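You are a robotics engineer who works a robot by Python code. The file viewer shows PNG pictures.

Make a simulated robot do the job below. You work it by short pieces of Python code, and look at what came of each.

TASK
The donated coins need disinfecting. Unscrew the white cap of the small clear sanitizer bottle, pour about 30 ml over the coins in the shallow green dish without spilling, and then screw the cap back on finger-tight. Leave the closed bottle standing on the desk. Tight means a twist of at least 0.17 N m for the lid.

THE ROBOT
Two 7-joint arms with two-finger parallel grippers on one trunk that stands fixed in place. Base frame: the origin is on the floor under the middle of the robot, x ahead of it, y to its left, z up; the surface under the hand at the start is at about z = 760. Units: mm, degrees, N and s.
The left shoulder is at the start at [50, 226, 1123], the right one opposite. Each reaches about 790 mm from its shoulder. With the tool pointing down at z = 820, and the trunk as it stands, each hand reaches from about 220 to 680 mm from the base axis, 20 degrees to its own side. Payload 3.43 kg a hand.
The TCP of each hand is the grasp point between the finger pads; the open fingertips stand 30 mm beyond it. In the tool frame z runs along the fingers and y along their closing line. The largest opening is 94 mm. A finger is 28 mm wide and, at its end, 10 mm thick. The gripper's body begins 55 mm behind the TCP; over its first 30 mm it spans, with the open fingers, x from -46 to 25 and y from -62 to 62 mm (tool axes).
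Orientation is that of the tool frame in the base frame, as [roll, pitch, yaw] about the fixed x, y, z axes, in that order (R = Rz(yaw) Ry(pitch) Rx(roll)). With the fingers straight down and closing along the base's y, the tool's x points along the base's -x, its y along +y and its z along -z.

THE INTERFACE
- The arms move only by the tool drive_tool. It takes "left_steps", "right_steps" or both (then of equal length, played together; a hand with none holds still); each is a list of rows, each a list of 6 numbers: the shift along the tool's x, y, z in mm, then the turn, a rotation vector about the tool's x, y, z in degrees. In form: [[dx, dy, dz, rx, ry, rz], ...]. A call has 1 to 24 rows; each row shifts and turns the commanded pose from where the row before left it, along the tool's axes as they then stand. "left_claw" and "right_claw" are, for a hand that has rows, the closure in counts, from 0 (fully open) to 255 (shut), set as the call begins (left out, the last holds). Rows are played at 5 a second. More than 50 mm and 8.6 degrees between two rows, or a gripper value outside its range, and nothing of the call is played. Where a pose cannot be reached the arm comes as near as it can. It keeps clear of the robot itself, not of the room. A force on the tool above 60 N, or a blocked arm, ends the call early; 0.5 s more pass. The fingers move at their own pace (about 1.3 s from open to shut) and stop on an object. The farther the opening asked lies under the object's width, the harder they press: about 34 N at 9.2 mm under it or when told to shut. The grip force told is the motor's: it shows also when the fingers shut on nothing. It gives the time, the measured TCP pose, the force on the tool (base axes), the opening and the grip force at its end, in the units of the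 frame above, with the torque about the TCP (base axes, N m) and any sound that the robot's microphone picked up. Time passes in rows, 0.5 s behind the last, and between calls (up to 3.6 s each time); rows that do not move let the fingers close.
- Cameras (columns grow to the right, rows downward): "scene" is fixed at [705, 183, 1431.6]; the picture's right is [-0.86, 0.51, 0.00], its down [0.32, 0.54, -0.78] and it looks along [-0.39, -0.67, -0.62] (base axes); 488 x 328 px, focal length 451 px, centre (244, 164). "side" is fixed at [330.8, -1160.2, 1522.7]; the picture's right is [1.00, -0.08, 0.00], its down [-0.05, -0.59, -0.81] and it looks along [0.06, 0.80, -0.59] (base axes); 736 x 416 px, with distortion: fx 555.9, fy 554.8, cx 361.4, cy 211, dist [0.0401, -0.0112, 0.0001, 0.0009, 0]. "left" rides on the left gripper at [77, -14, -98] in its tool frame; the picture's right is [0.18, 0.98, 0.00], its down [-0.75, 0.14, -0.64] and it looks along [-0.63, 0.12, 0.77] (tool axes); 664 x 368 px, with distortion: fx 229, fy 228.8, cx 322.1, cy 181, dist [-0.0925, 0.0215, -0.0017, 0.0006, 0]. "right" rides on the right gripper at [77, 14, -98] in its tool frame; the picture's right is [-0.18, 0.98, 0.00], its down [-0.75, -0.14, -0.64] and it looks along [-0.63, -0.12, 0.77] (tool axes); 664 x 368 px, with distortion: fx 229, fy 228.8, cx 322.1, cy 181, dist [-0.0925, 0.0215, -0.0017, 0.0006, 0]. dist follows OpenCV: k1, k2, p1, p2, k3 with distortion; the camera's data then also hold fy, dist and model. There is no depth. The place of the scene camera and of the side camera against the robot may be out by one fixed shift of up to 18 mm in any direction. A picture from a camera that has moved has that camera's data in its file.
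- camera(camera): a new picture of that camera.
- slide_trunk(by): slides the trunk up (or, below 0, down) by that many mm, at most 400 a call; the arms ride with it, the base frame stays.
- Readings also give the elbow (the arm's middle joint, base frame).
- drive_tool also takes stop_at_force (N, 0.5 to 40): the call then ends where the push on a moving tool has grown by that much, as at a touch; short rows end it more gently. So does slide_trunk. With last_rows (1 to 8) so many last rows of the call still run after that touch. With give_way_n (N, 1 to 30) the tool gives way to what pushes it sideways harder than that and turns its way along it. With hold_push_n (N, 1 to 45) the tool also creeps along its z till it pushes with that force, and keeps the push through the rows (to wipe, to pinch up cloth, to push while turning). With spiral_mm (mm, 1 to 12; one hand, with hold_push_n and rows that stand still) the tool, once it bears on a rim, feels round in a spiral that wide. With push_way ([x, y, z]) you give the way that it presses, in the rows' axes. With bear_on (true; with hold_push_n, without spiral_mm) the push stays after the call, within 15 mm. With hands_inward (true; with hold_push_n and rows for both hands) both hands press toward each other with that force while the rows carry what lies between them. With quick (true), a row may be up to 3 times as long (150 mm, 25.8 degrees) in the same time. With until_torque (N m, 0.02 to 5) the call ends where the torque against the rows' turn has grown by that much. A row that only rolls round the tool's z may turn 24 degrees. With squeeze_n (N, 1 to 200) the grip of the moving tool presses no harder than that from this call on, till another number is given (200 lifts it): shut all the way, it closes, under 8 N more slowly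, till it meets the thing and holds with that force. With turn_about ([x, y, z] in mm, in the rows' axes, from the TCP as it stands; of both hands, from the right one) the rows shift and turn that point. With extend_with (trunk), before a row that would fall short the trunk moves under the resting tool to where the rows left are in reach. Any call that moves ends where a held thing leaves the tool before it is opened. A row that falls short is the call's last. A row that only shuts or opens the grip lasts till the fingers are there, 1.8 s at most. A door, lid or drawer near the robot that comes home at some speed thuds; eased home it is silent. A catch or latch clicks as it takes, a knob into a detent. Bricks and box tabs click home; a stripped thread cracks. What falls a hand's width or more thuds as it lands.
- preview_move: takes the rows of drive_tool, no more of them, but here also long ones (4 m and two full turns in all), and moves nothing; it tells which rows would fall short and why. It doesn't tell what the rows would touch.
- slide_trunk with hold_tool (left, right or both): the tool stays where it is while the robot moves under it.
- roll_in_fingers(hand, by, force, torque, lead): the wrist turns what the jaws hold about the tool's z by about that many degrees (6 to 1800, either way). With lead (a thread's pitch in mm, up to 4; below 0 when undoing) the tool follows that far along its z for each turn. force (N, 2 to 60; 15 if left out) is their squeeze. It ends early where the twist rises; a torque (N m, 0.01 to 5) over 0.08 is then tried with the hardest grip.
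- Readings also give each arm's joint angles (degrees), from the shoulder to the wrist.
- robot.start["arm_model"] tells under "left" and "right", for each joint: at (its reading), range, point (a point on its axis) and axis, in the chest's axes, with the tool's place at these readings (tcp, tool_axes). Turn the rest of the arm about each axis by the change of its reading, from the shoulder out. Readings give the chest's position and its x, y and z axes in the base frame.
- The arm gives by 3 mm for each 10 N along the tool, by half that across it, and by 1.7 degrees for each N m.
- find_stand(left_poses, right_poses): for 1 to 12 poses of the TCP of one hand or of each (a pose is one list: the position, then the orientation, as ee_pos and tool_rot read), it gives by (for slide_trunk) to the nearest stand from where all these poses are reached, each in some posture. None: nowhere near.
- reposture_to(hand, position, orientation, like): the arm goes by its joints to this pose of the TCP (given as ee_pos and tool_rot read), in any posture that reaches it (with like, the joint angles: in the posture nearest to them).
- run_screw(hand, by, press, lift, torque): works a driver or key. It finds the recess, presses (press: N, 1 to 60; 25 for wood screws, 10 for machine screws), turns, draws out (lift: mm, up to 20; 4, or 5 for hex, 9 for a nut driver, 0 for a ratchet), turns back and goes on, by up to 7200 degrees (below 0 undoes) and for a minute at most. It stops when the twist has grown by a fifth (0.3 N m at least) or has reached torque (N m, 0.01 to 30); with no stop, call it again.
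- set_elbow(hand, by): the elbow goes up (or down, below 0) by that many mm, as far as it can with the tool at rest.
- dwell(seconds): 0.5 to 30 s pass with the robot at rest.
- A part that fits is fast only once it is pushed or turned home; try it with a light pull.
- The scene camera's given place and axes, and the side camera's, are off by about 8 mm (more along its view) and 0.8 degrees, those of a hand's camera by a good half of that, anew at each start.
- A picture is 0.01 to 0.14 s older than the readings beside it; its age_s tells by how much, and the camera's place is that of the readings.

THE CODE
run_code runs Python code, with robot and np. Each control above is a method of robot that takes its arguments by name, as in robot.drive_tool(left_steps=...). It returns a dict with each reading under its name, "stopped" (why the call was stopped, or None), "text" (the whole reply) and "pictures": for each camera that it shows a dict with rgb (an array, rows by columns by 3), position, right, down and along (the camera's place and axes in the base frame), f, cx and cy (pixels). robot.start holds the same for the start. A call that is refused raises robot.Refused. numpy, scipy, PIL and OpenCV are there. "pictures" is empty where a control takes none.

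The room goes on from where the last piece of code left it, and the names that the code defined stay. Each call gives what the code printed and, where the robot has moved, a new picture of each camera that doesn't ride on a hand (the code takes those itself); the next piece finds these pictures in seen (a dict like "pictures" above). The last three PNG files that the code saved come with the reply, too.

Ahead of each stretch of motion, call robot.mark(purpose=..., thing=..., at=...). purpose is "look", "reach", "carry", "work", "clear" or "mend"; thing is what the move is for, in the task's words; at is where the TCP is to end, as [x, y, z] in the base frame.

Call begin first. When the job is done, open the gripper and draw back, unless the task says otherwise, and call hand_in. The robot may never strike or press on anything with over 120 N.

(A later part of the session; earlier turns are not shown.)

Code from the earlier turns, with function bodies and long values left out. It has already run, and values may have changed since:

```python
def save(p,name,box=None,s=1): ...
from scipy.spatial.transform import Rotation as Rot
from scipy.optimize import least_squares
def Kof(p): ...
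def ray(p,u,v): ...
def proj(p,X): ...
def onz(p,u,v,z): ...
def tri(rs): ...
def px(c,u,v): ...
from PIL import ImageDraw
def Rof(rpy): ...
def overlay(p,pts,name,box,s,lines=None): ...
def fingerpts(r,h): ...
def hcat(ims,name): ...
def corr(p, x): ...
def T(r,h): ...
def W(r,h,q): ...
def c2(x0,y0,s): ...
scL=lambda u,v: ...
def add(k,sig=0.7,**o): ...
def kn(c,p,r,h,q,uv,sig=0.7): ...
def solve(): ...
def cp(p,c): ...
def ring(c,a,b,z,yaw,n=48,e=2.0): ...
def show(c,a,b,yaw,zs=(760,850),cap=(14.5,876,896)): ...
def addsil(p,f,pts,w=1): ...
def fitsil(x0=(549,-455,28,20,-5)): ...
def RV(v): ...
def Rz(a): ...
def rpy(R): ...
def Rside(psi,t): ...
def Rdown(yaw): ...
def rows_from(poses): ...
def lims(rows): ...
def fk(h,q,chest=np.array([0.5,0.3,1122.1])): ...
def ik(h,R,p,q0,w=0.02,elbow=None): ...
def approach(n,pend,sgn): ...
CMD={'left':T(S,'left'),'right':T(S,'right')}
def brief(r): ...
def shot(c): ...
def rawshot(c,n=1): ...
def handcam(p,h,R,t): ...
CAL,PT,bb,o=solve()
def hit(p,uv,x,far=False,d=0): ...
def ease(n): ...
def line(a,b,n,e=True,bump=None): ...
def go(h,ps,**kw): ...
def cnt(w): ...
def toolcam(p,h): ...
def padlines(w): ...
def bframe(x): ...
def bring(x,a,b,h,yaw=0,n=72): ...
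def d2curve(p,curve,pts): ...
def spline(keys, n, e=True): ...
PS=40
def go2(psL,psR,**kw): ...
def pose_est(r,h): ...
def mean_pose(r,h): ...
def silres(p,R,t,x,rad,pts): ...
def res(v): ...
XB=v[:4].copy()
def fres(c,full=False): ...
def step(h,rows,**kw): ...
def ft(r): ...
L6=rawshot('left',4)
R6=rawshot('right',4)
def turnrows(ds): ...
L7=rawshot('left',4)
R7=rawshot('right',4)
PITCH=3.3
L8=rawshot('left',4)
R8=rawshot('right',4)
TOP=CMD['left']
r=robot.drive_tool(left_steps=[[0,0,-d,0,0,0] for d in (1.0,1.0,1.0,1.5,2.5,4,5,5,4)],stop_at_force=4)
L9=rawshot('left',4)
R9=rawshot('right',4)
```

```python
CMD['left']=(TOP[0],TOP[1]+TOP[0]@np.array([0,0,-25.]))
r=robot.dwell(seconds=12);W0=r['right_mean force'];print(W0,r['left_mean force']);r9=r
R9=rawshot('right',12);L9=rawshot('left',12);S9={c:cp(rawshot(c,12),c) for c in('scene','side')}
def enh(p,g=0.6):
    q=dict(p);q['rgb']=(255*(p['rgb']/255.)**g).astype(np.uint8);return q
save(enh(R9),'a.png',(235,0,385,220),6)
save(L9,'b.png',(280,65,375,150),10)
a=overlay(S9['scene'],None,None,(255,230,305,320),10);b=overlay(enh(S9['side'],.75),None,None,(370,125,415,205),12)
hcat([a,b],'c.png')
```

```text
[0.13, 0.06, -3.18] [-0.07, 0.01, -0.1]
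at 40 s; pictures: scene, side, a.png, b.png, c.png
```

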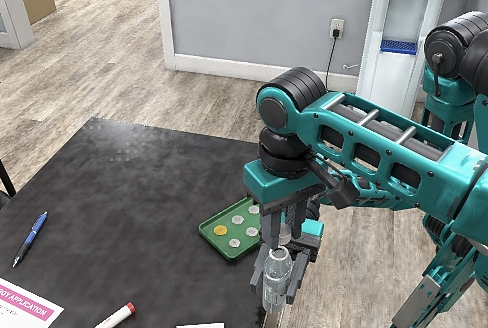

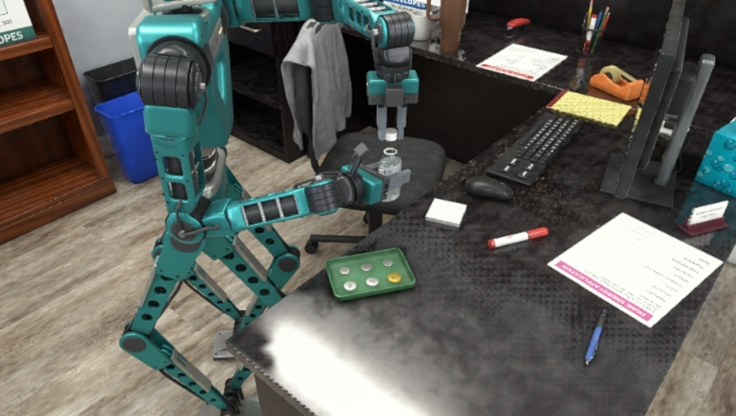

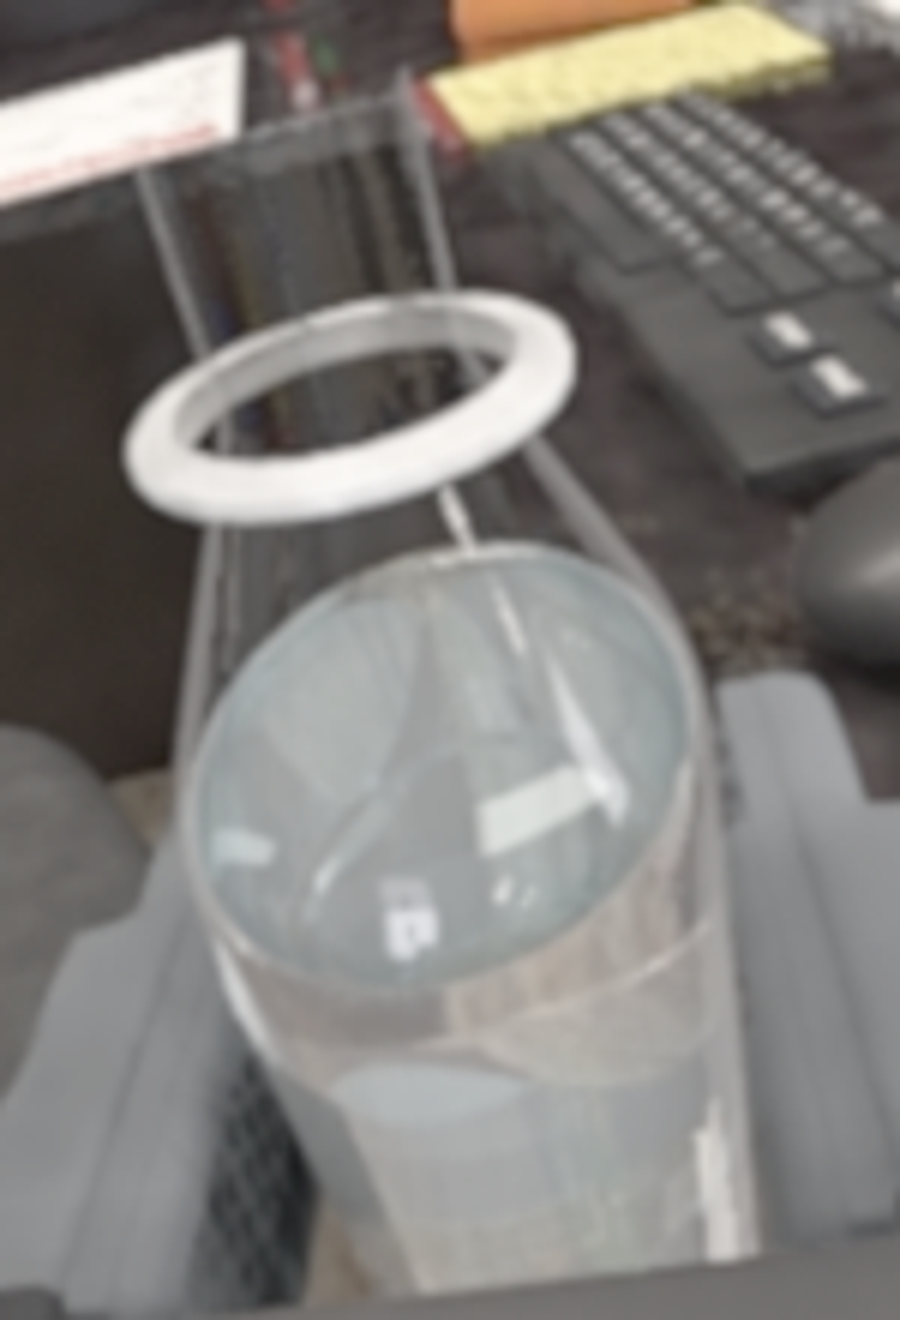

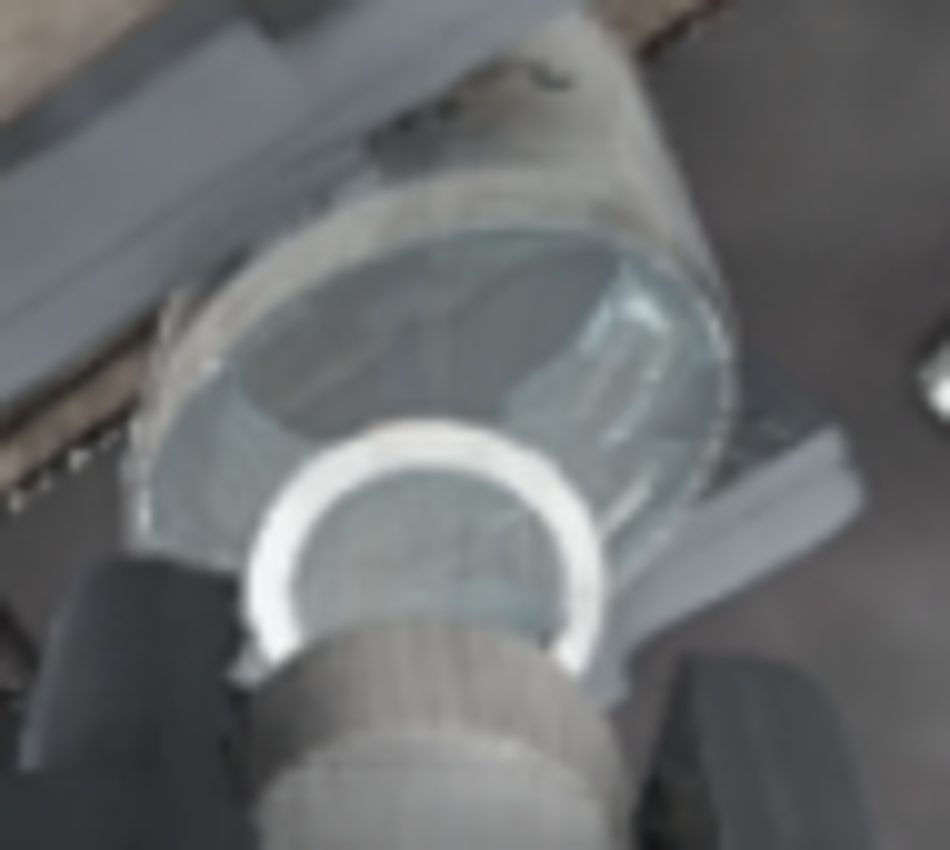

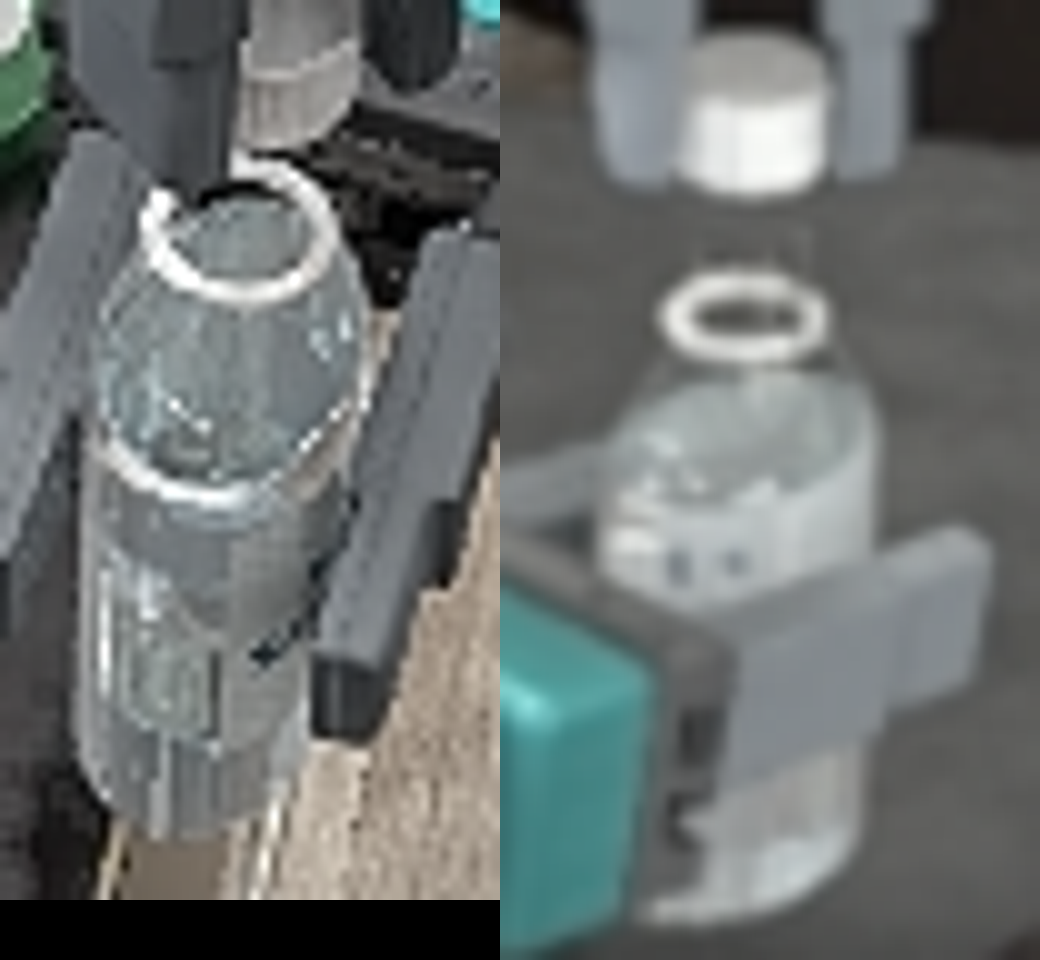

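```python
k6=c2(235,0,6);k10=c2(280,65,10)
sR=[k6(*u) for u in[(195,790),(205,735),(250,660),(330,600),(420,560),(510,545),(590,565),(660,615),(692,700),(680,775),(640,860),(570,930),(480,972),(400,987),(310,975),(240,930),(203,860)]]
sL=[k10(*u) for u in[(148,510),(165,440),(220,365),(300,300),(400,250),(510,228),(610,240),(690,290),(728,370),(715,460),(680,520)]]
rgL=[k10(*u) for u in[(243,590),(290,480),(425,418),(560,475),(607,590)]]
rgR=[k6(*u) for u in[(125,460),(160,505),(260,524),(400,497),(510,448),(576,365)]]
RL,tL=mean_pose(r9,'left');RR,tR=mean_pose(r9,'right');Rrel=RL.T@RR;trel0=RL.T@(tR-tL)
TL=toolcam(L9,'left');TR=toolcam(R9,'right')
def sres(v):
    a,b,h,yaw=v[:4];x=XB+v[4:8];tr=trel0+v[8:11];rf,hf=v[11:13]
    C=bring(x,a,b,h,yaw)
    return np.r_[np.array(d2curve(TR,C,sR))/.6,np.array(d2curve(TL,C@Rrel.T+tr,sL))/.5,np.array(d2curve(TL,bring(x,rf,rf,hf+.5)@Rrel.T+tr,rgL))/.4,np.array(d2curve(TR,bring(x,rf,rf,hf),rgR))/.6,v[4:8]/[.5,1,.5,.7],v[8:11]/1.2,(rf-13.9)/.25]
o=least_squares(sres,np.r_[28,19,29,0,np.zeros(7),13.9,55.7]);v=o.x;print(v,np.sqrt(np.mean(o.fun**2)))
XB2=XB+v[4:8];AI,BI,H0,BY=v[:4]
Rb,ob=bframe(XB2)
def silpt(p,uv):
    o,d=ray(p,*uv);o2=Rb.T@(o-ob);d2=Rb.T@d
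    t=-(o2[:2]@d2[:2])/(d2[:2]@d2[:2]);q=o2+t*d2;return np.array([np.hypot(*q[:2]),q[2]])
for nm,u in[('neckL',(135,172)),('neckL',(198,355)),('neckR',(412,80)),('neckR',(457,288)),('shL',(207,530)),('shL',(175,740)),('shR',(540,437)),('shR',(640,560)),('shR',(690,630)),('bR',(740,950)),('bR',(762,1240))]: print(nm,silpt(TR,k6(*u)))
L=[bring(XB2,AI,BI,H0,BY),bring(XB2,AI+1,BI+1,H0+3,BY),bring(XB2,10,10,54),bring(XB2,10,10,71)]
overlay(enh(TR),None,'a.png',(235,0,385,220),6,L)
```

```text
[26.3  18.49 31.16 -0.39  0.24 -0.05 -0.09 -0.32 -0.23 -0.81 -0.67 14.05
 55.53] 0.6503811722229398
neckL [ 7.75 70.78]
neckL [ 7.72 60.88]
neckR [ 7.77 71.42]
neckR [ 7.87 60.6 ]
shL [10.75 50.89]
shL [17.84 38.48]
shR [11.08 50.96]
shR [16.22 41.82]
shR [19.   36.34]
bR [20.44  5.12]
bR [ 20.22 -40.43]
at 40 s; pictures: a.png
```

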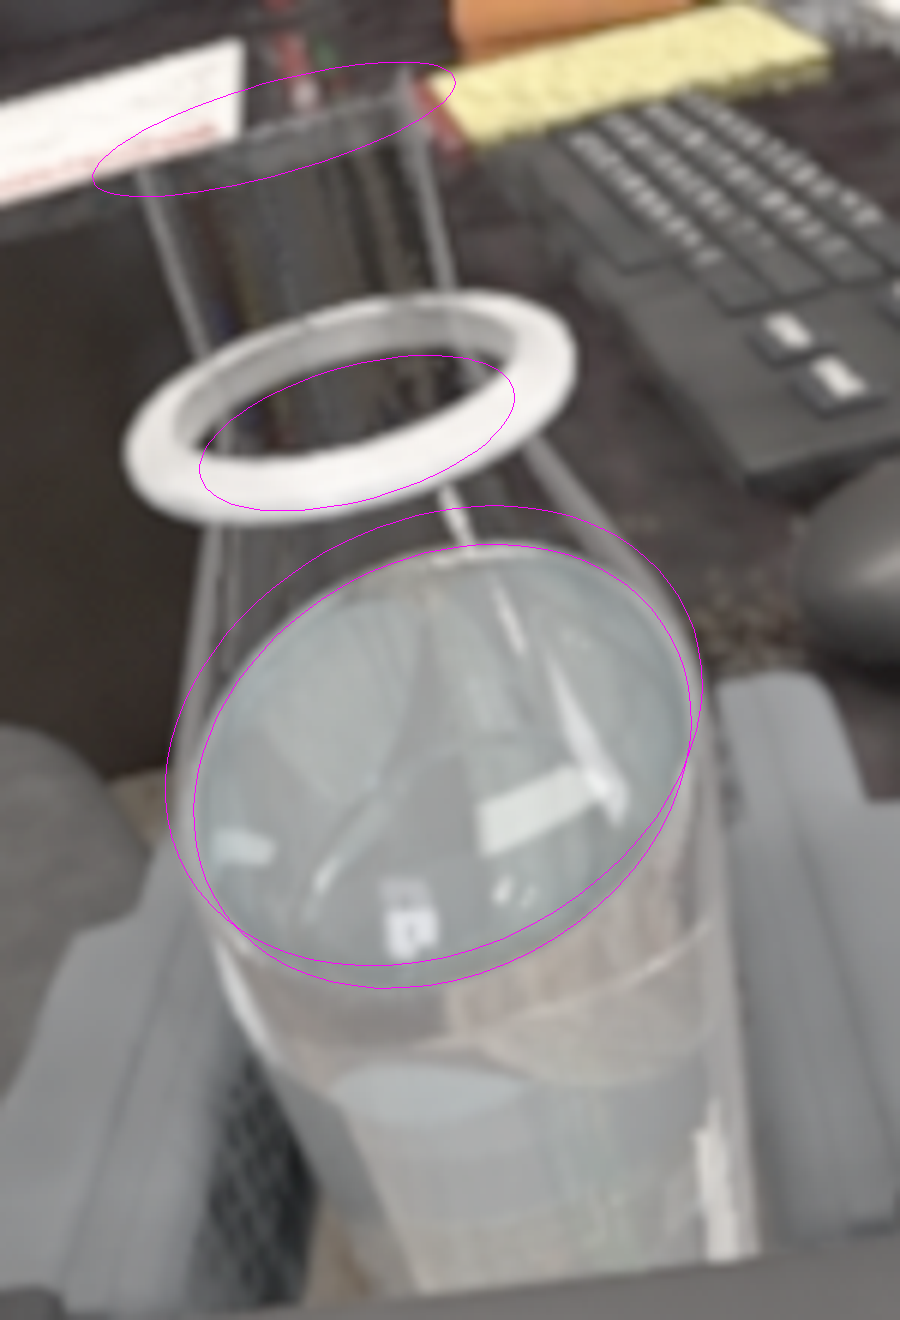

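```python
# shoulder fit from silhouettes
shp=[k6(*u) for u in[(207,530),(175,740),(540,437),(640,560)]]
def shres(v):
    out=[]
    for uv in shp:
        o,d=ray(TR,*uv);o2=Rb.T@(o-ob);d2=Rb.T@d
        t=np.linspace(60,140,800)[:,None];q=o2+t*d2
        rr=np.hypot(q[:,0],q[:,1]/.7);prof=28.9+(11.1-28.9)*(q[:,2]-v[0])/(v[1]-v[0])
        out.append((rr-prof).min())
    return out
o=least_squares(shres,[33,56]);print('shoulder',o.x,o.fun);HS0,HS1=o.x
def voxels(a=26.8,an=9.5,k=0.7,hb=-57,hm=72.5,h0=None,h1=None):
    h0=HS0-.5 if h0 is None else h0;h1=HS1-.5 if h1 is None else h1
    g=0.6;X,Y,Z=np.meshgrid(np.arange(-28,28,g)+.13,np.arange(-28,28,g)+.21,np.arange(hb+g/2,hm,g),indexing='ij')
    m=np.hypot(X,Y/k)<np.interp(Z,[h0,h1],[a,an])
    return np.stack([X[m],Y[m],Z[m]],1),g**3/1000,an,k,hm
def held(vx,up):
    Pv,dv,an,k,hm=vx
    lip=up[2]*hm-np.hypot(an*up[0],an*k*up[1])
    return (Pv@up<lip).sum()*dv
def upv(th,phi=0):
    th,phi=np.radians(th),np.radians(phi);return np.array([np.sin(th)*np.sin(phi),-np.sin(th)*np.cos(phi),np.cos(th)])
VX=voxels()
for nm,vx in[('nom',VX),('small',voxels(26.3,8.6)),('big',voxels(27.4,9.8)),('round',voxels(22.4,8,1.0))]:
    V0=(vx[0][:,2]<H0).sum()*vx[1]
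    print(nm,'V0 %.1f full %.1f'%(V0,len(vx[0])*vx[1]),[ (t,round(V0-held(vx,upv(t)),1)) for t in range(60,92,2)])
V0=(VX[0][:,2]<H0).sum()*VX[1]
for phi in(10,25): print(phi,[(t,round(V0-held(VX,upv(t,phi)),1)) for t in range(60,92,2)])
```

```text
shoulder [31.68 56.06] [ 0.04  0.24 -0.04 -0.24]
nom V0 139.3 full 161.6 [(60, np.float64(-19.3)), (62, np.float64(-18.2)), (64, np.float64(-16.8)), (66, np.float64(-15.1)), (68, np.float64(-12.8)), (70, np.float64(-10.0)), (72, np.float64(-6.5)), (74, np.float64(-1.9)), (76, np.float64(4.2)), (78, np.float64(12.4)), (80, np.float64(23.8)), (82, np.float64(37.4)), (84, np.float64(52.0)), (86, np.float64(67.0)), (88, np.float64(82.0)), (90, np.float64(96.7))]
small V0 134.3 full 154.8 [(60, np.float64(-18.4)), (62, np.float64(-17.6)), (64, np.float64(-16.5)), (66, np.float64(-15.0)), (68, np.float64(-13.0)), (70, np.float64(-10.5)), (72, np.float64(-7.4)), (74, np.float64(-3.3)), (76, np.float64(2.2)), (78, np.float64(9.4)), (80, np.float64(19.9)), (82, np.float64(32.9)), (84, np.float64(47.1)), (86, np.float64(61.7)), (88, np.float64(76.5)), (90, np.float64(91.2))]
big V0 145.7 full 169.2 [(60, np.float64(-19.9)), (62, np.float64(-18.7)), (64, np.float64(-17.1)), (66, np.float64(-15.2)), (68, np.float64(-12.7)), (70, np.float64(-9.7)), (72, np.float64(-5.8)), (74, np.float64(-0.8)), (76, np.float64(5.6)), (78, np.float64(14.6)), (80, np.float64(26.7)), (82, np.float64(40.8)), (84, np.float64(55.8)), (86, np.float64(71.1)), (88, np.float64(86.4)), (90, np.float64(100.3))]
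round V0 138.9 full 161.2 [(60, np.float64(-16.6)), (62, np.float64(-15.0)), (64, np.float64(-13.0)), (66, np.float64(-10.6)), (68, np.float64(-7.7)), (70, np.float64(-4.1)), (72, np.float64(0.4)), (74, np.float64(6.2)), (76, np.float64(13.6)), (78, np.float64(23.4)), (80, np.float64(34.8)), (82, np.float64(46.9)), (84, np.float64(59.4)), (86, np.float64(72.0)), (88, np.float64(84.4)), (90, np.float64(96.0))]
10 [(60, np.float64(-19.1)), (62, np.float64(-18.0)), (64, np.float64(-16.5)), (66, np.float64(-14.7)), (68, np.float64(-12.4)), (70, np.float64(-9.6)), (72, np.float64(-5.9)), (74, np.float64(-1.2)), (76, np.float64(4.9)), (78, np.float64(13.3)), (80, np.float64(24.8)), (82, np.float64(38.3)), (84, np.float64(52.7)), (86, np.float64(67.5)), (88, np.float64(82.2)), (90, np.float64(96.5))]
25 [(60, np.float64(-18.2)), (62, np.float64(-16.8)), (64, np.float64(-15.2)), (66, np.float64(-13.1)), (68, np.float64(-10.5)), (70, np.float64(-7.4)), (72, np.float64(-3.4)), (74, np.float64(1.7)), (76, np.float64(8.4)), (78, np.float64(17.5)), (80, np.float64(29.1)), (82, np.float64(42.1)), (84, np.float64(55.7)), (86, np.float64(69.5)), (88, np.float64(83.2)), (90, np.float64(96.4))]
at 40 s; pictures: none, as the robot has not moved
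```

```python
Rb,ob=bframe(XB2)
DC=np.mean([PT[k][:2] for k in('k1','k2','k3','k4')],0);DY=10.7;print(DC)
def Rx(a): return RV([a,0,0])
LIP=np.array([0,7.,72.5])
def Rpour(th,psi,phi): return Rz(psi)@Rx(-th)@Rz(phi)@Rb.T
def pour_pose(th,psi,phi,lipxy,z):
    R=Rpour(th,psi,phi);lo=R@(ob+Rb@LIP);return R,np.array([lipxy[0]-lo[0],lipxy[1]-lo[1],z])
def box(x,y,z): return [(a,b,c) for a in np.linspace(*x,3) for b in np.linspace(*y,3) for c in np.linspace(*z,3)]
HP=np.array(box((-14,14),(-33,33),(0,30))+box((-14,14),(-40,40),(-55,0))+box((-27,27),(-50,50),(-105,-55))+box((-46,0),(-18,18),(-105,-60))+box((60,100),(-5,35),(-120,-85))+[(48*np.cos(a),48*np.sin(a),z) for a in np.linspace(0,6.28,16) for z in(-110,-150,-190,-230)])
BP=np.vstack([bring(XB2,29,20.3,h,0,16) for h in(-62,0,32)]+[bring(XB2,14,14,56,0,16)])
def floorz(Q):
    d=(Q[:,:2]-DC)@Rz(DY)[:2,:2];return np.where((abs(d[:,0])<88)&(abs(d[:,1])<62),773.,760.)
def clear(R,p):
    Q=np.vstack([HP,BP])@R.T+p;return (Q[:,2]-floorz(Q)).min()
def tilt_of(R): return np.degrees(np.arccos((R@Rb[:,2])[2]))
PP=58;PHI=10;ZP=828.
dvec=np.array([np.cos(np.radians(PP+90)),np.sin(np.radians(PP+90))])
LIPXY=DC-14*dvec
def sm(s): s=np.clip(s,0,1);return s*s*(3-2*s)
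def carry_path(n,th_end,Rstart,pstart):
    Re,pe=pour_pose(th_end,PP,PHI,LIPXY,ZP+3)
    E=Rstart@Rpour(0,PS,0).T;ev=Rot.from_matrix(E).as_rotvec()
    out=[]
    for s in np.linspace(0,1,n+1):
        a=sm(s/0.85);t=sm((s-0.25)/0.75)
        R=Rot.from_rotvec(ev*(1-a)).as_matrix()@Rpour(th_end*t,PS+(PP-PS)*a,PHI*t)
        p=pstart+(pe-pstart)*a;p[2]=pstart[2]+(pe[2]-pstart[2])*sm((s-0.3)/0.7)
        out.append((R,p))
    return out
psP=carry_path(24,68,*CMD['right'])
print(lims(rows_from(psP)),robot.preview_move(right_steps=rows_from(psP))['text'])
q=np.array(r9['right_joint angles'])
for i,(R,p) in enumerate(psP):
    q,e=ik('right',R,p,q)
    if i%3==0: print(i,p.round(0),round(tilt_of(R),1),'clear',round(clear(R,p)),q.round(0),round(e,1),fk('right',q)[2][3].round(0),(p+R@(ob+Rb@LIP)).round(0))
for th in(74,81,84):
    R,p=pour_pose(th,PP,PHI,LIPXY,ZP);q,e=ik('right',R,p,q);print(th,p,clear(R,p),q.round(0),p+R@(ob+Rb@LIP),proj(S9['scene'],p+R@(ob+Rb@LIP)))
```

```text
[ 389.89 -347.69]
(24, np.float64(18.2), np.float64(5.91)) every row is in reach
0 [ 450. -145.  870.] 0.8 clear 48 [  -8.   -4.   10.  118. -117.   58.  -60.] 0.0 [  29. -210.  819.] [ 445. -140.  942.]
3 [ 451. -159.  870.] 0.7 clear 48 [  -7.   -1.   12.  117. -114.   60.  -61.] 0.0 [  33. -222.  818.] [ 445. -154.  942.]
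6 [ 452. -196.  870.] 0.6 clear 48 [  -5.    4.   17.  114. -106.   65.  -63.] 0.0 [  44. -252.  819.] [ 447. -191.  942.]
9 [ 455. -247.  869.] 5.3 clear 35 [ -2.  11.  22. 107. -96.  71. -71.] 0.0 [  59. -290.  825.] [ 444. -238.  940.]
12 [ 457. -300.  862.] 17.8 clear 24 [  2.  17.  26.  96. -88.  78. -90.] 0.0 [  77. -325.  836.] [ 435. -283.  929.]
15 [ 459. -349.  853.] 34.1 clear 17 [   6.   23.   29.   85.  -85.   85. -112.] 0.0 [  95. -353.  849.] [ 421. -322.  909.]
18 [ 461. -382.  842.] 50.4 clear 27 [   9.   27.   29.   77.  -84.   88. -133.] 0.0 [ 108. -370.  861.] [ 410. -350.  883.]
21 [ 461. -391.  834.] 63.0 clear 20 [   9.   27.   30.   75.  -85.   88. -147.] 0.0 [ 109. -372.  862.] [ 404. -356.  861.]
24 [ 461. -391.  831.] 68.0 clear 16 [   9.   27.   30.   75.  -85.   88. -152.] 0.0 [ 107. -370.  860.] [ 402. -355.  852.]
74 [ 462.94 -392.21  828.  ] 13.988102828382921 [   8.   26.   31.   75.  -85.   87. -159.] [ 401.76 -355.11  841.36] [[237.22 197.5 ]]
81 [ 463.86 -392.79  828.  ] 15.227567115947295 [   8.   25.   32.   75.  -85.   86. -166.] [ 401.76 -355.11  832.54] [[237.24 200.83]]
84 [ 463.98 -392.87  828.  ] 15.842096213877994 [   8.   24.   32.   76.  -85.   85. -169.] [ 401.76 -355.11  828.73] [[237.25 202.25]]
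at 40 s; pictures: scene, side
```

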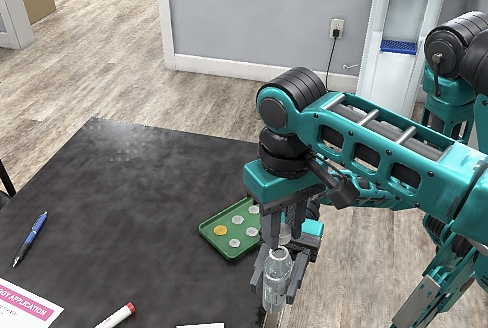

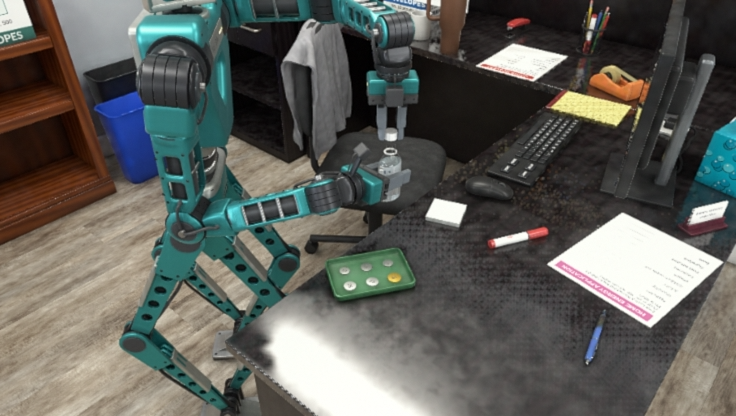

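```python
for PP,PHI in[(58,10),(50,10),(45,10),(50,0),(50,18),(40,10)]:
    dvec=np.array([np.cos(np.radians(PP+90)),np.sin(np.radians(PP+90))]);LIPXY=DC-12*dvec
    ps=carry_path(20,68,*CMD['right'])+[pour_pose(th,PP,PHI,LIPXY,ZP) for th in(76,82,86,90)]
    q=np.array(r9['right_joint angles'])
    for R,p in ps[:-2]: q,e=ik('right',R,p,q)
    print(PP,PHI,q.round(0),fk('right',q)[2][3].round(0),round(min(clear(*x) for x in ps)),robot.preview_move(right_steps=rows_from(ps))['text'][:170])
```

```text
58 10 [   8.   24.   32.   76.  -85.   86. -167.] [ 103. -361.  855.] 14 every row is in reach
50 10 [   3.   22.   35.   82.  -87.   79. -163.] [  81. -349.  846.] 14 every row is in reach
45 10 [   0.   20.   37.   86.  -88.   75. -161.] [  67. -341.  841.] 15 every row is in reach
50 0 [   5.   18.   39.   78.  -81.   81. -169.] [  89. -331.  839.] 15 every row is in reach
50 18 [   2.   25.   32.   86.  -92.   78. -159.] [  77. -365.  853.] 12 every row is in reach
40 10 [  -3.   18.   38.   90.  -89.   70. -159.] [  53. -332.  837.] 16 every row is in reach
at 40 s; pictures: scene, side
```

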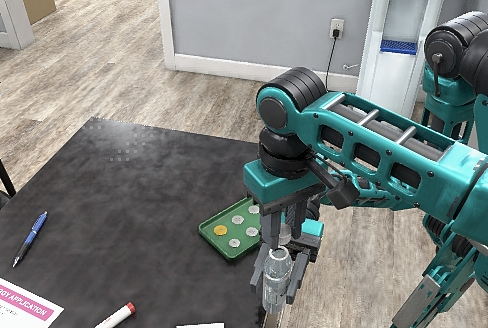

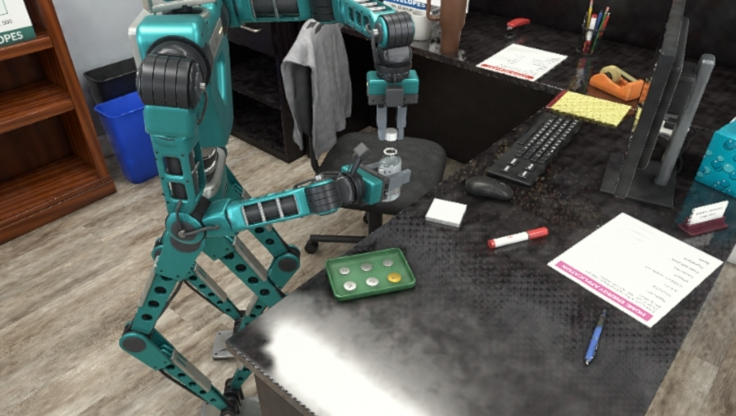

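```python
PP,PHI=52,10
dvec=np.array([np.cos(np.radians(PP+90)),np.sin(np.radians(PP+90))]);fvec=np.array([np.cos(np.radians(PP)),np.sin(np.radians(PP))])
LIPXY=DC-10*dvec+7*fvec
STATION=CMD['right']
psP=carry_path(24,66,*CMD['right'])
print(round(min(clear(*x) for x in psP)),LIPXY)
robot.mark(purpose='carry',thing='open sanitizer bottle, to the green dish',at=[float(v) for v in psP[-1][1]])
r=go('right',psP);ft(r);print(r['right_joint angles'],r['right_elbow'],tilt_of(T(r,'right')[0]),tilt_of(CMD['right'][0]),CMD['right'][1]);r10=r
def views(n=6):
    R=rawshot('right',n);Sx={c:cp(rawshot(c,n),c) for c in('scene','side')}
    save(enh(R,.8),'a.png',(150,0,450,230),4)
    hcat([overlay(Sx['scene'],None,None,(165,160,295,270),7),overlay(Sx['side'],None,None,(315,225,445,320),7)],'b.png')
    return R,Sx
R10,S10=views()
```

```text
14 [ 402.08 -348.33]
45.6 stop: None | L [447.5, -144.4, 989.8] [-179.9, -0.1, 90.0] F [-0.4, -0.3, -0.4] T [0.0, 0.01, -0.04] w 26.5 q7 161.4 
     | R [458.3, -390.0, 830.4] [104.1, -22.3, 131.7] F [0.6, -0.4, -3.3] T [0.04, 0.02, 0.0] w 44.7 {}
[4.2, 24.8, 31.2, 81.0, -85.7, 81.6, -147.1] [84.8, -362.1, 852.3] 65.9976580356533 65.99999999999999 [ 457.03 -390.05  831.  ]
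at 46 s; pictures: scene, side, a.png, b.png
```

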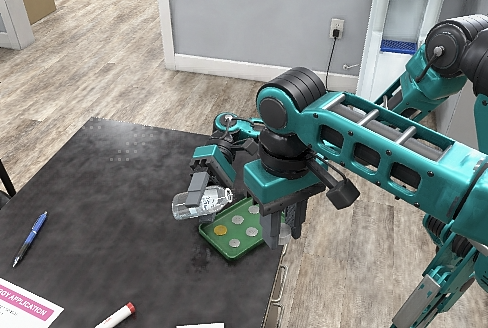

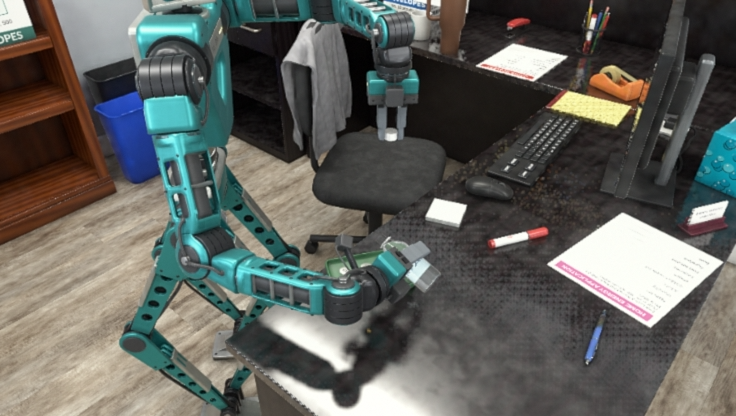

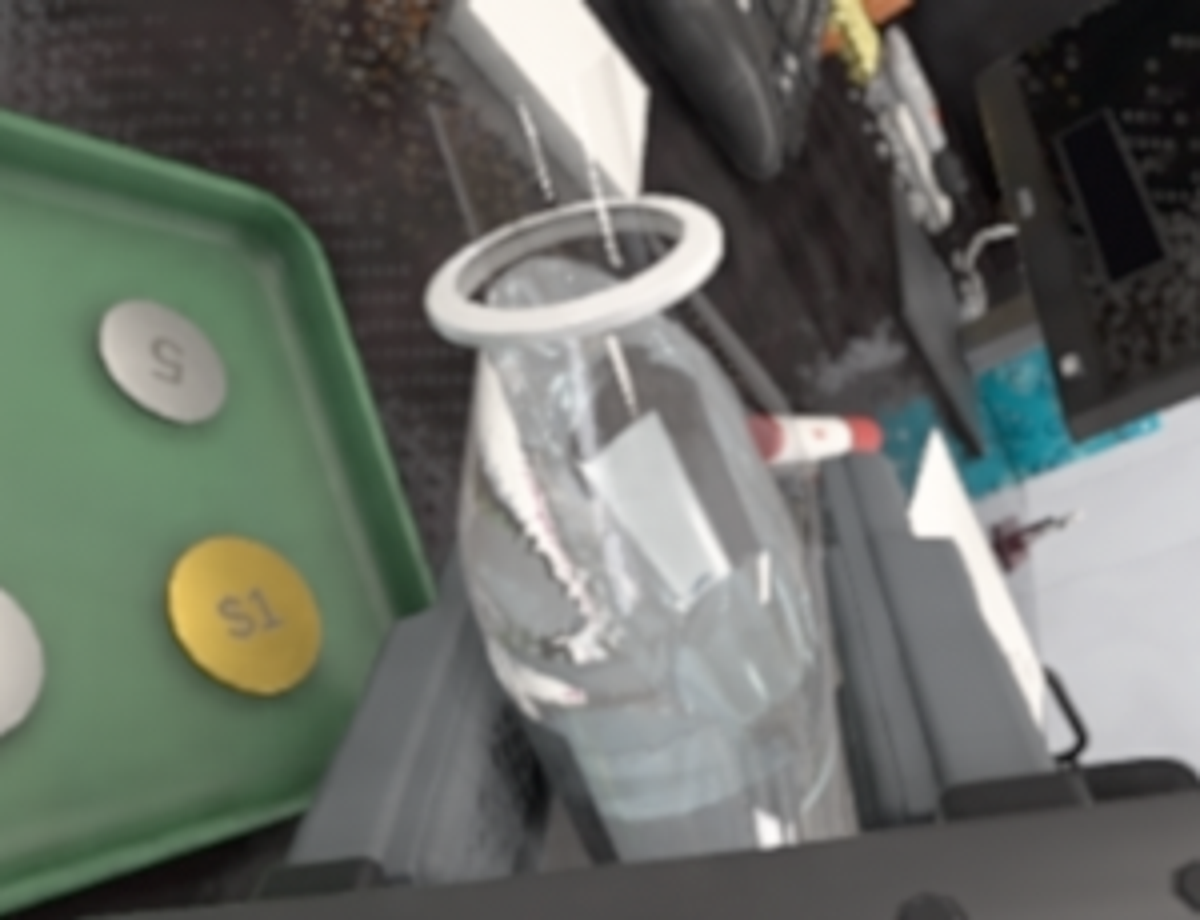

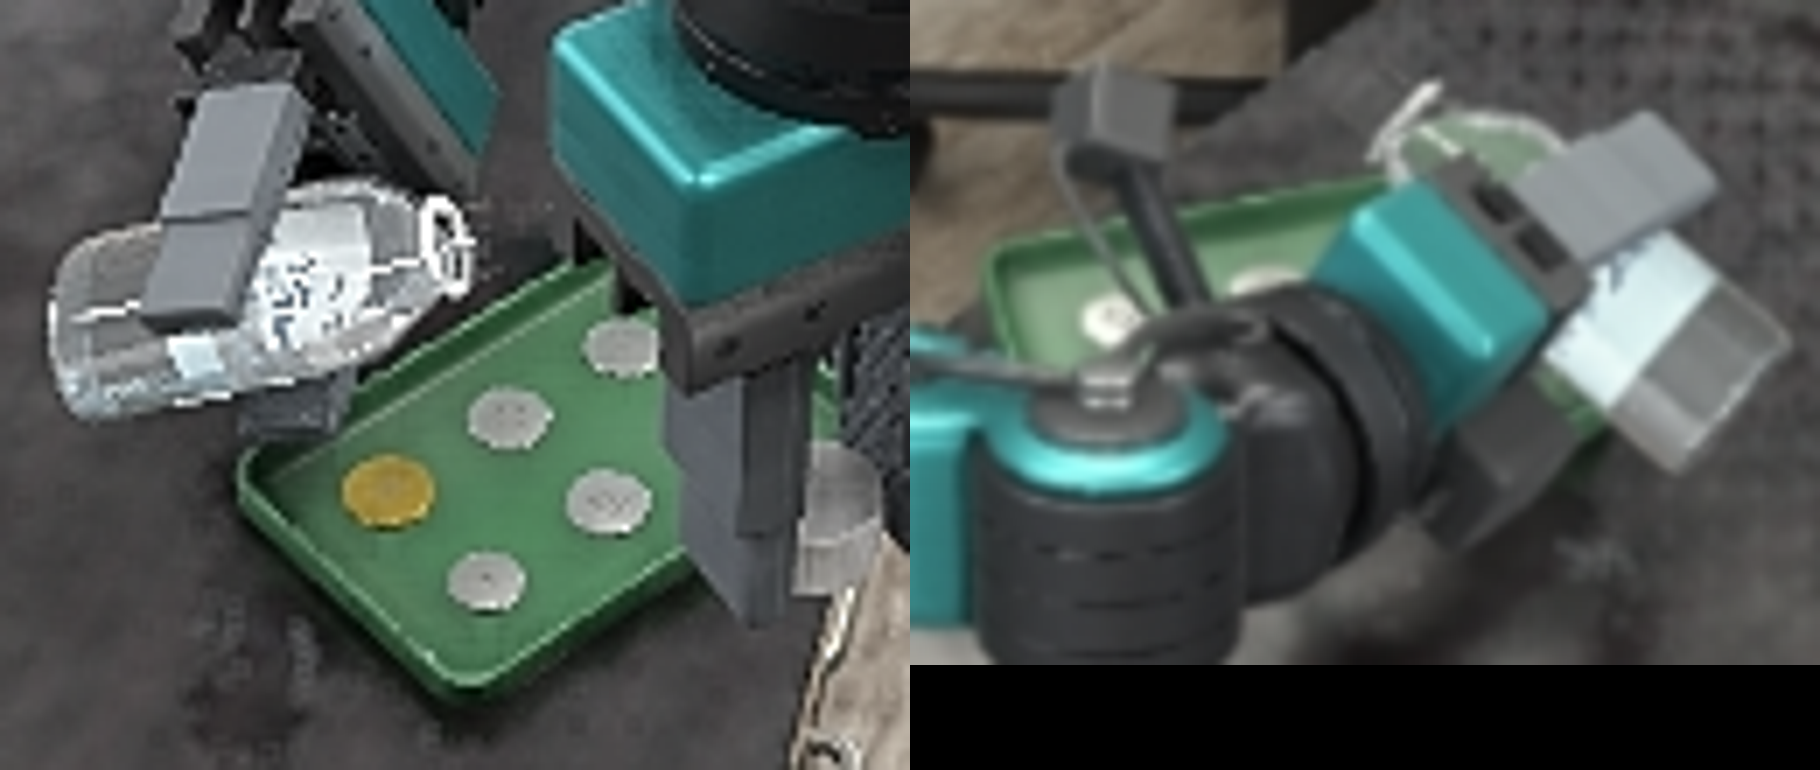

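```python
r=robot.dwell(seconds=15);W1=r['right_mean force'];print(W1,tilt_of(T(r,'right')[0]));r10=r
def up_b(R): return (R@Rb).T@np.array([0,0,1.])
def surf_curve(up,V,vx=VX,a=26.8,an=9.5):
    s=vx[0]@up;lev=np.partition(s,int(V/vx[1]))[int(V/vx[1])]
    out=[]
    for t in np.linspace(0,2*np.pi,241):
        hs=np.linspace(-57,72.5,260);rr=np.interp(hs,[HS0-.5,HS1-.5],[a,an])
        Q=np.stack([rr*np.cos(t),.7*rr*np.sin(t),hs],1);f=Q@up-lev
        for i in np.where(f[:-1]*f[1:]<0)[0]: out.append(Q[i]+(Q[i+1]-Q[i])*f[i]/(f[i]-f[i+1]))
    return np.array(out)@Rb.T+ob,lev
def surf_overlay(Rraw,R,Vs,name,box=(235,10,385,220),s=5):
    TRx=toolcam(enh(Rraw,.8),'right');ims=[overlay(TRx,None,None,box,s)]
    im=overlay(TRx,None,None,box,s);d=ImageDraw.Draw(im)
    for V,col in zip(Vs,[(255,0,0),(0,200,0),(0,80,255),(255,200,0)]):
        C,lev=surf_curve(up_b(R),V)
        for u,v in (proj(TRx,C)-box[:2])*s: d.ellipse([u-1,v-1,u+1,v+1],fill=col)
    hcat(ims+[im],name)
R10=rawshot('right',10)
surf_overlay(R10,T(r,'right')[0],[V0,V0-15],'a.png')
RCw=cp(handcam(R10,'right',*T(r,'right')),'right')
lipw=W(r,'right',ob+Rb@LIP);print(lipw)
overlay(RCw,[PT[k] for k in('gold','c2','c4','c5','k2')]+[lipw,[lipw[0],lipw[1],762]],'b.png',(0,0,450,300),3)
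```

```text
[-0.01, -0.03, -3.12] 65.8825790926884
[ 403.19 -348.53  853.73]
at 61 s; pictures: scene, side, a.png, b.png
```

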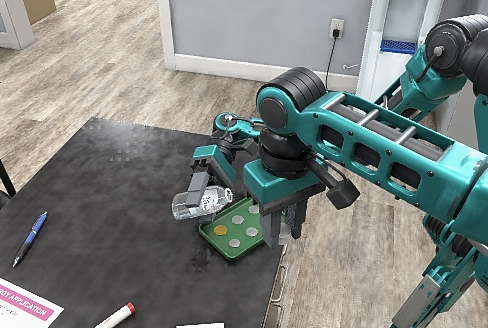

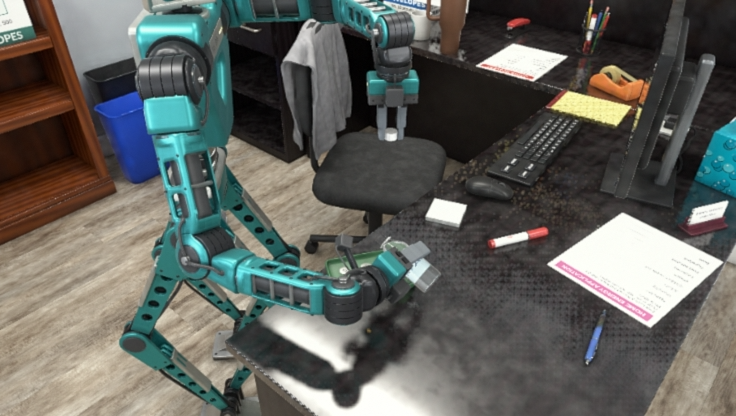

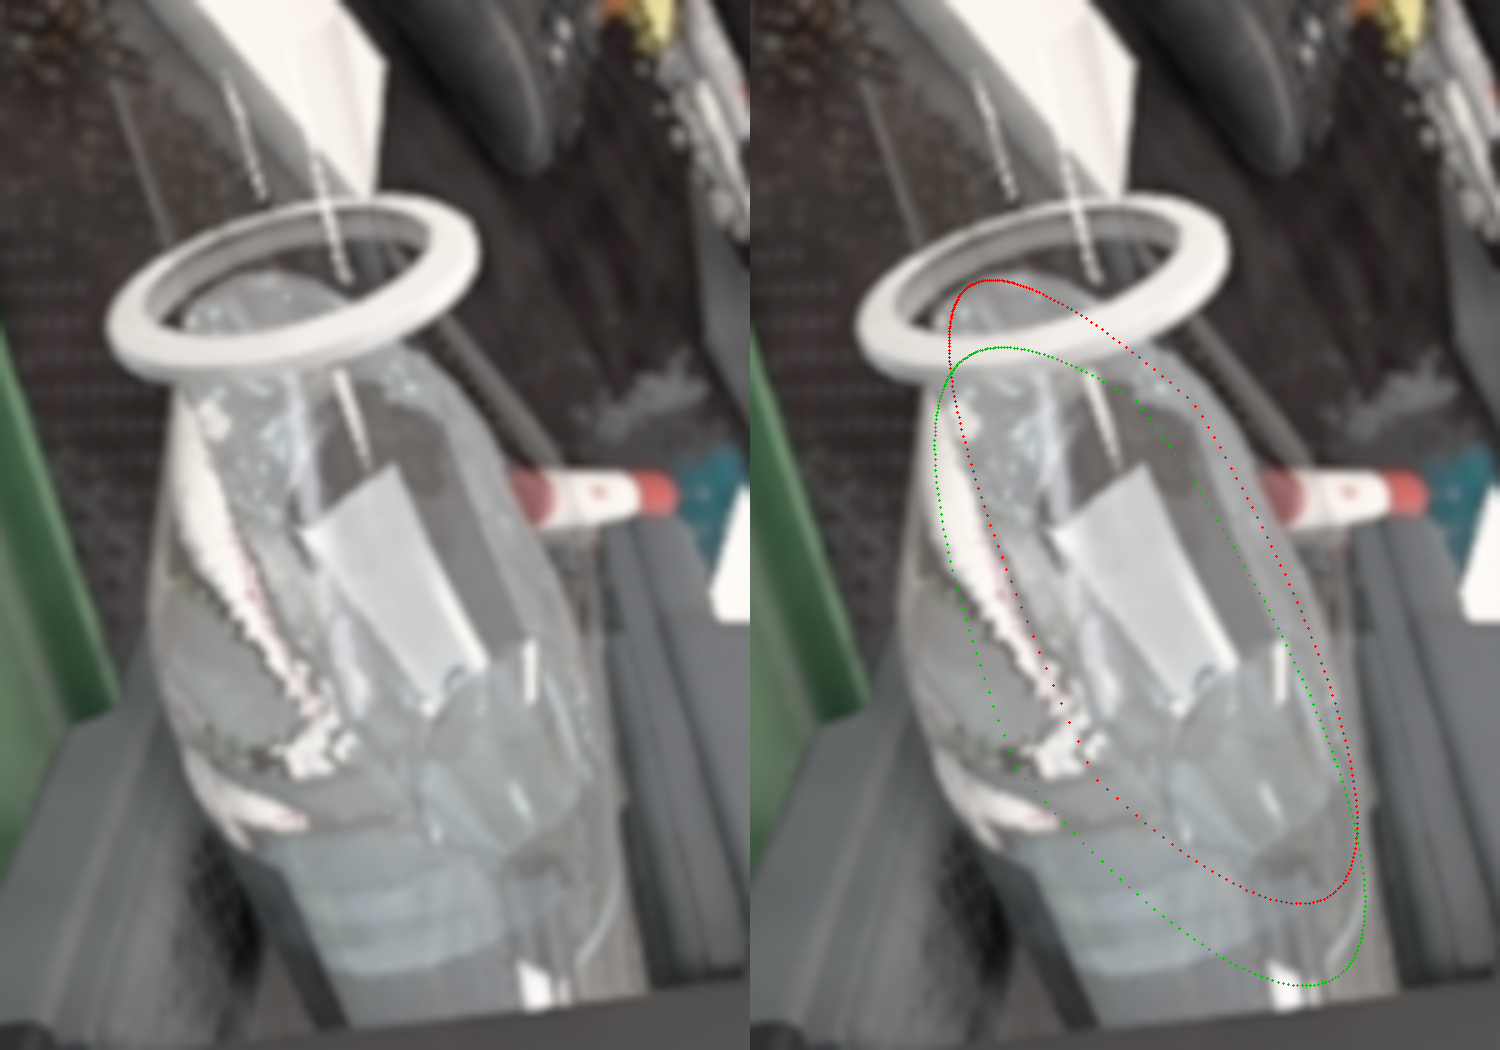

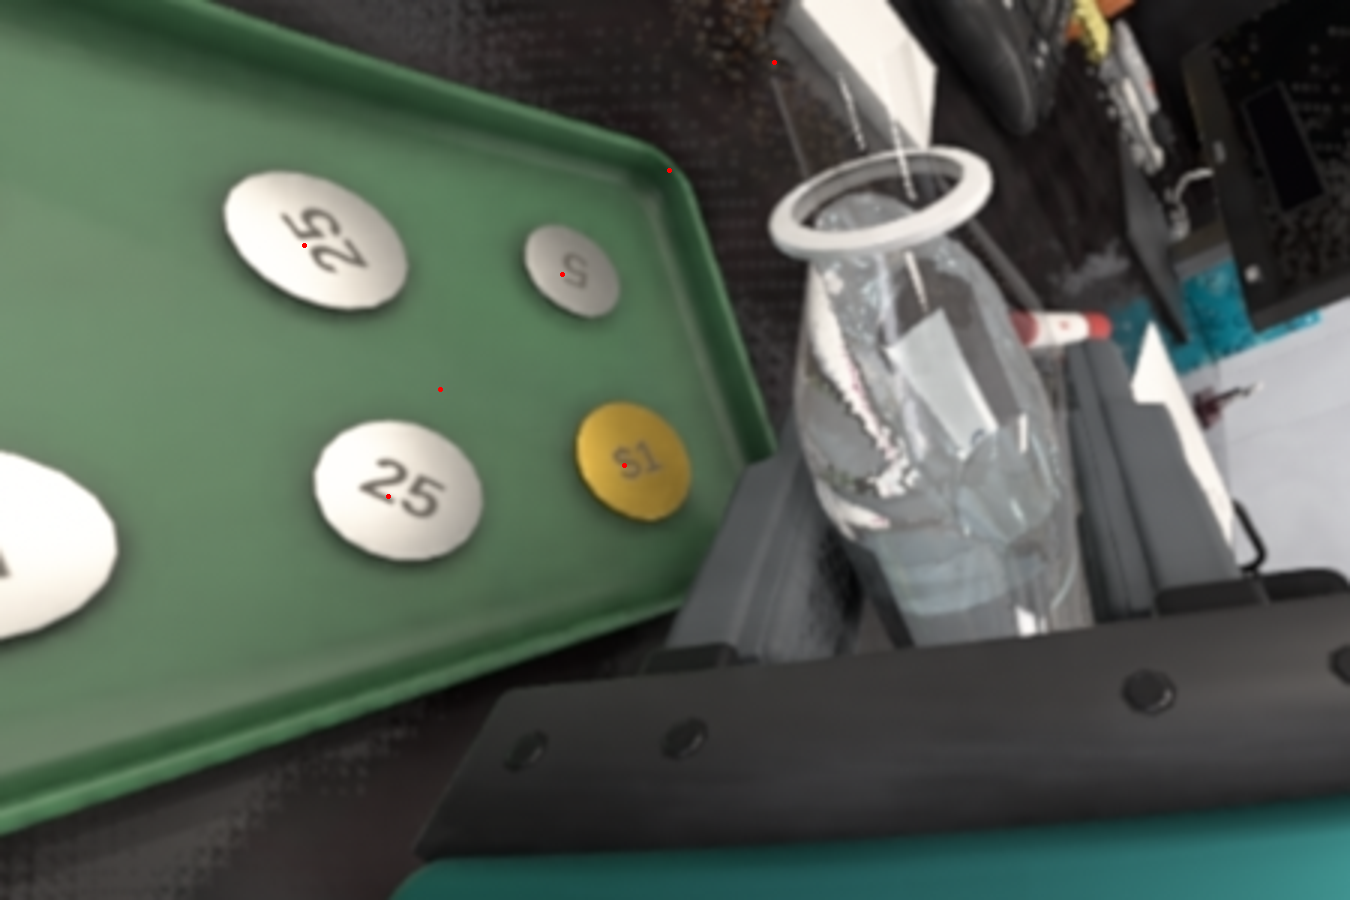

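```python
def zof(th): return np.interp(th,[66,74,80],[831,828,826])
def tilt_to(ths,lips=None,**kw):
    ps=[CMD['right']]+[pour_pose(t,PP,PHI,LIPXY if lips is None else lips[i],zof(t)) for i,t in enumerate(ths)]
    return go('right',ps,**kw)
robot.mark(purpose='work',thing='pour sanitizer over the coins in the green dish',at=[float(v) for v in pour_pose(81,PP,PHI,LIPXY,826)[1]])
r=tilt_to([67,69,71,73,74.5,75.7,76.7,77.4,77.8,78]);ft(r);print(tilt_of(T(r,'right')[0]),r['right_joint angles']);r11=r
R11=rawshot('right',1);S11=cp(rawshot('scene',1),'scene')
save(enh(R11,.8),'a.png',(0,0,450,300),3)
overlay(S11,None,'b.png',(165,160,295,270),7)
surf_overlay(R11,T(r,'right')[0],[V0,V0-15,V0-30],'c.png')
```

```text
63.5 stop: None | L [447.5, -144.4, 989.9] [-179.9, -0.1, 90.0] F [-0.9, 1.0, -0.4] T [0.01, 0.03, 0.0] w 26.5 q7 161.4 
     | R [459.3, -390.5, 825.5] [101.9, -10.5, 132.3] F [1.0, -0.9, -2.4] T [0.02, -0.01, 0.01] w 44.7 {}
77.98407321859831 [3.7, 23.2, 32.1, 81.1, -85.8, 79.4, -160.0]
at 64 s; pictures: scene, side, a.png, b.png, c.png
```

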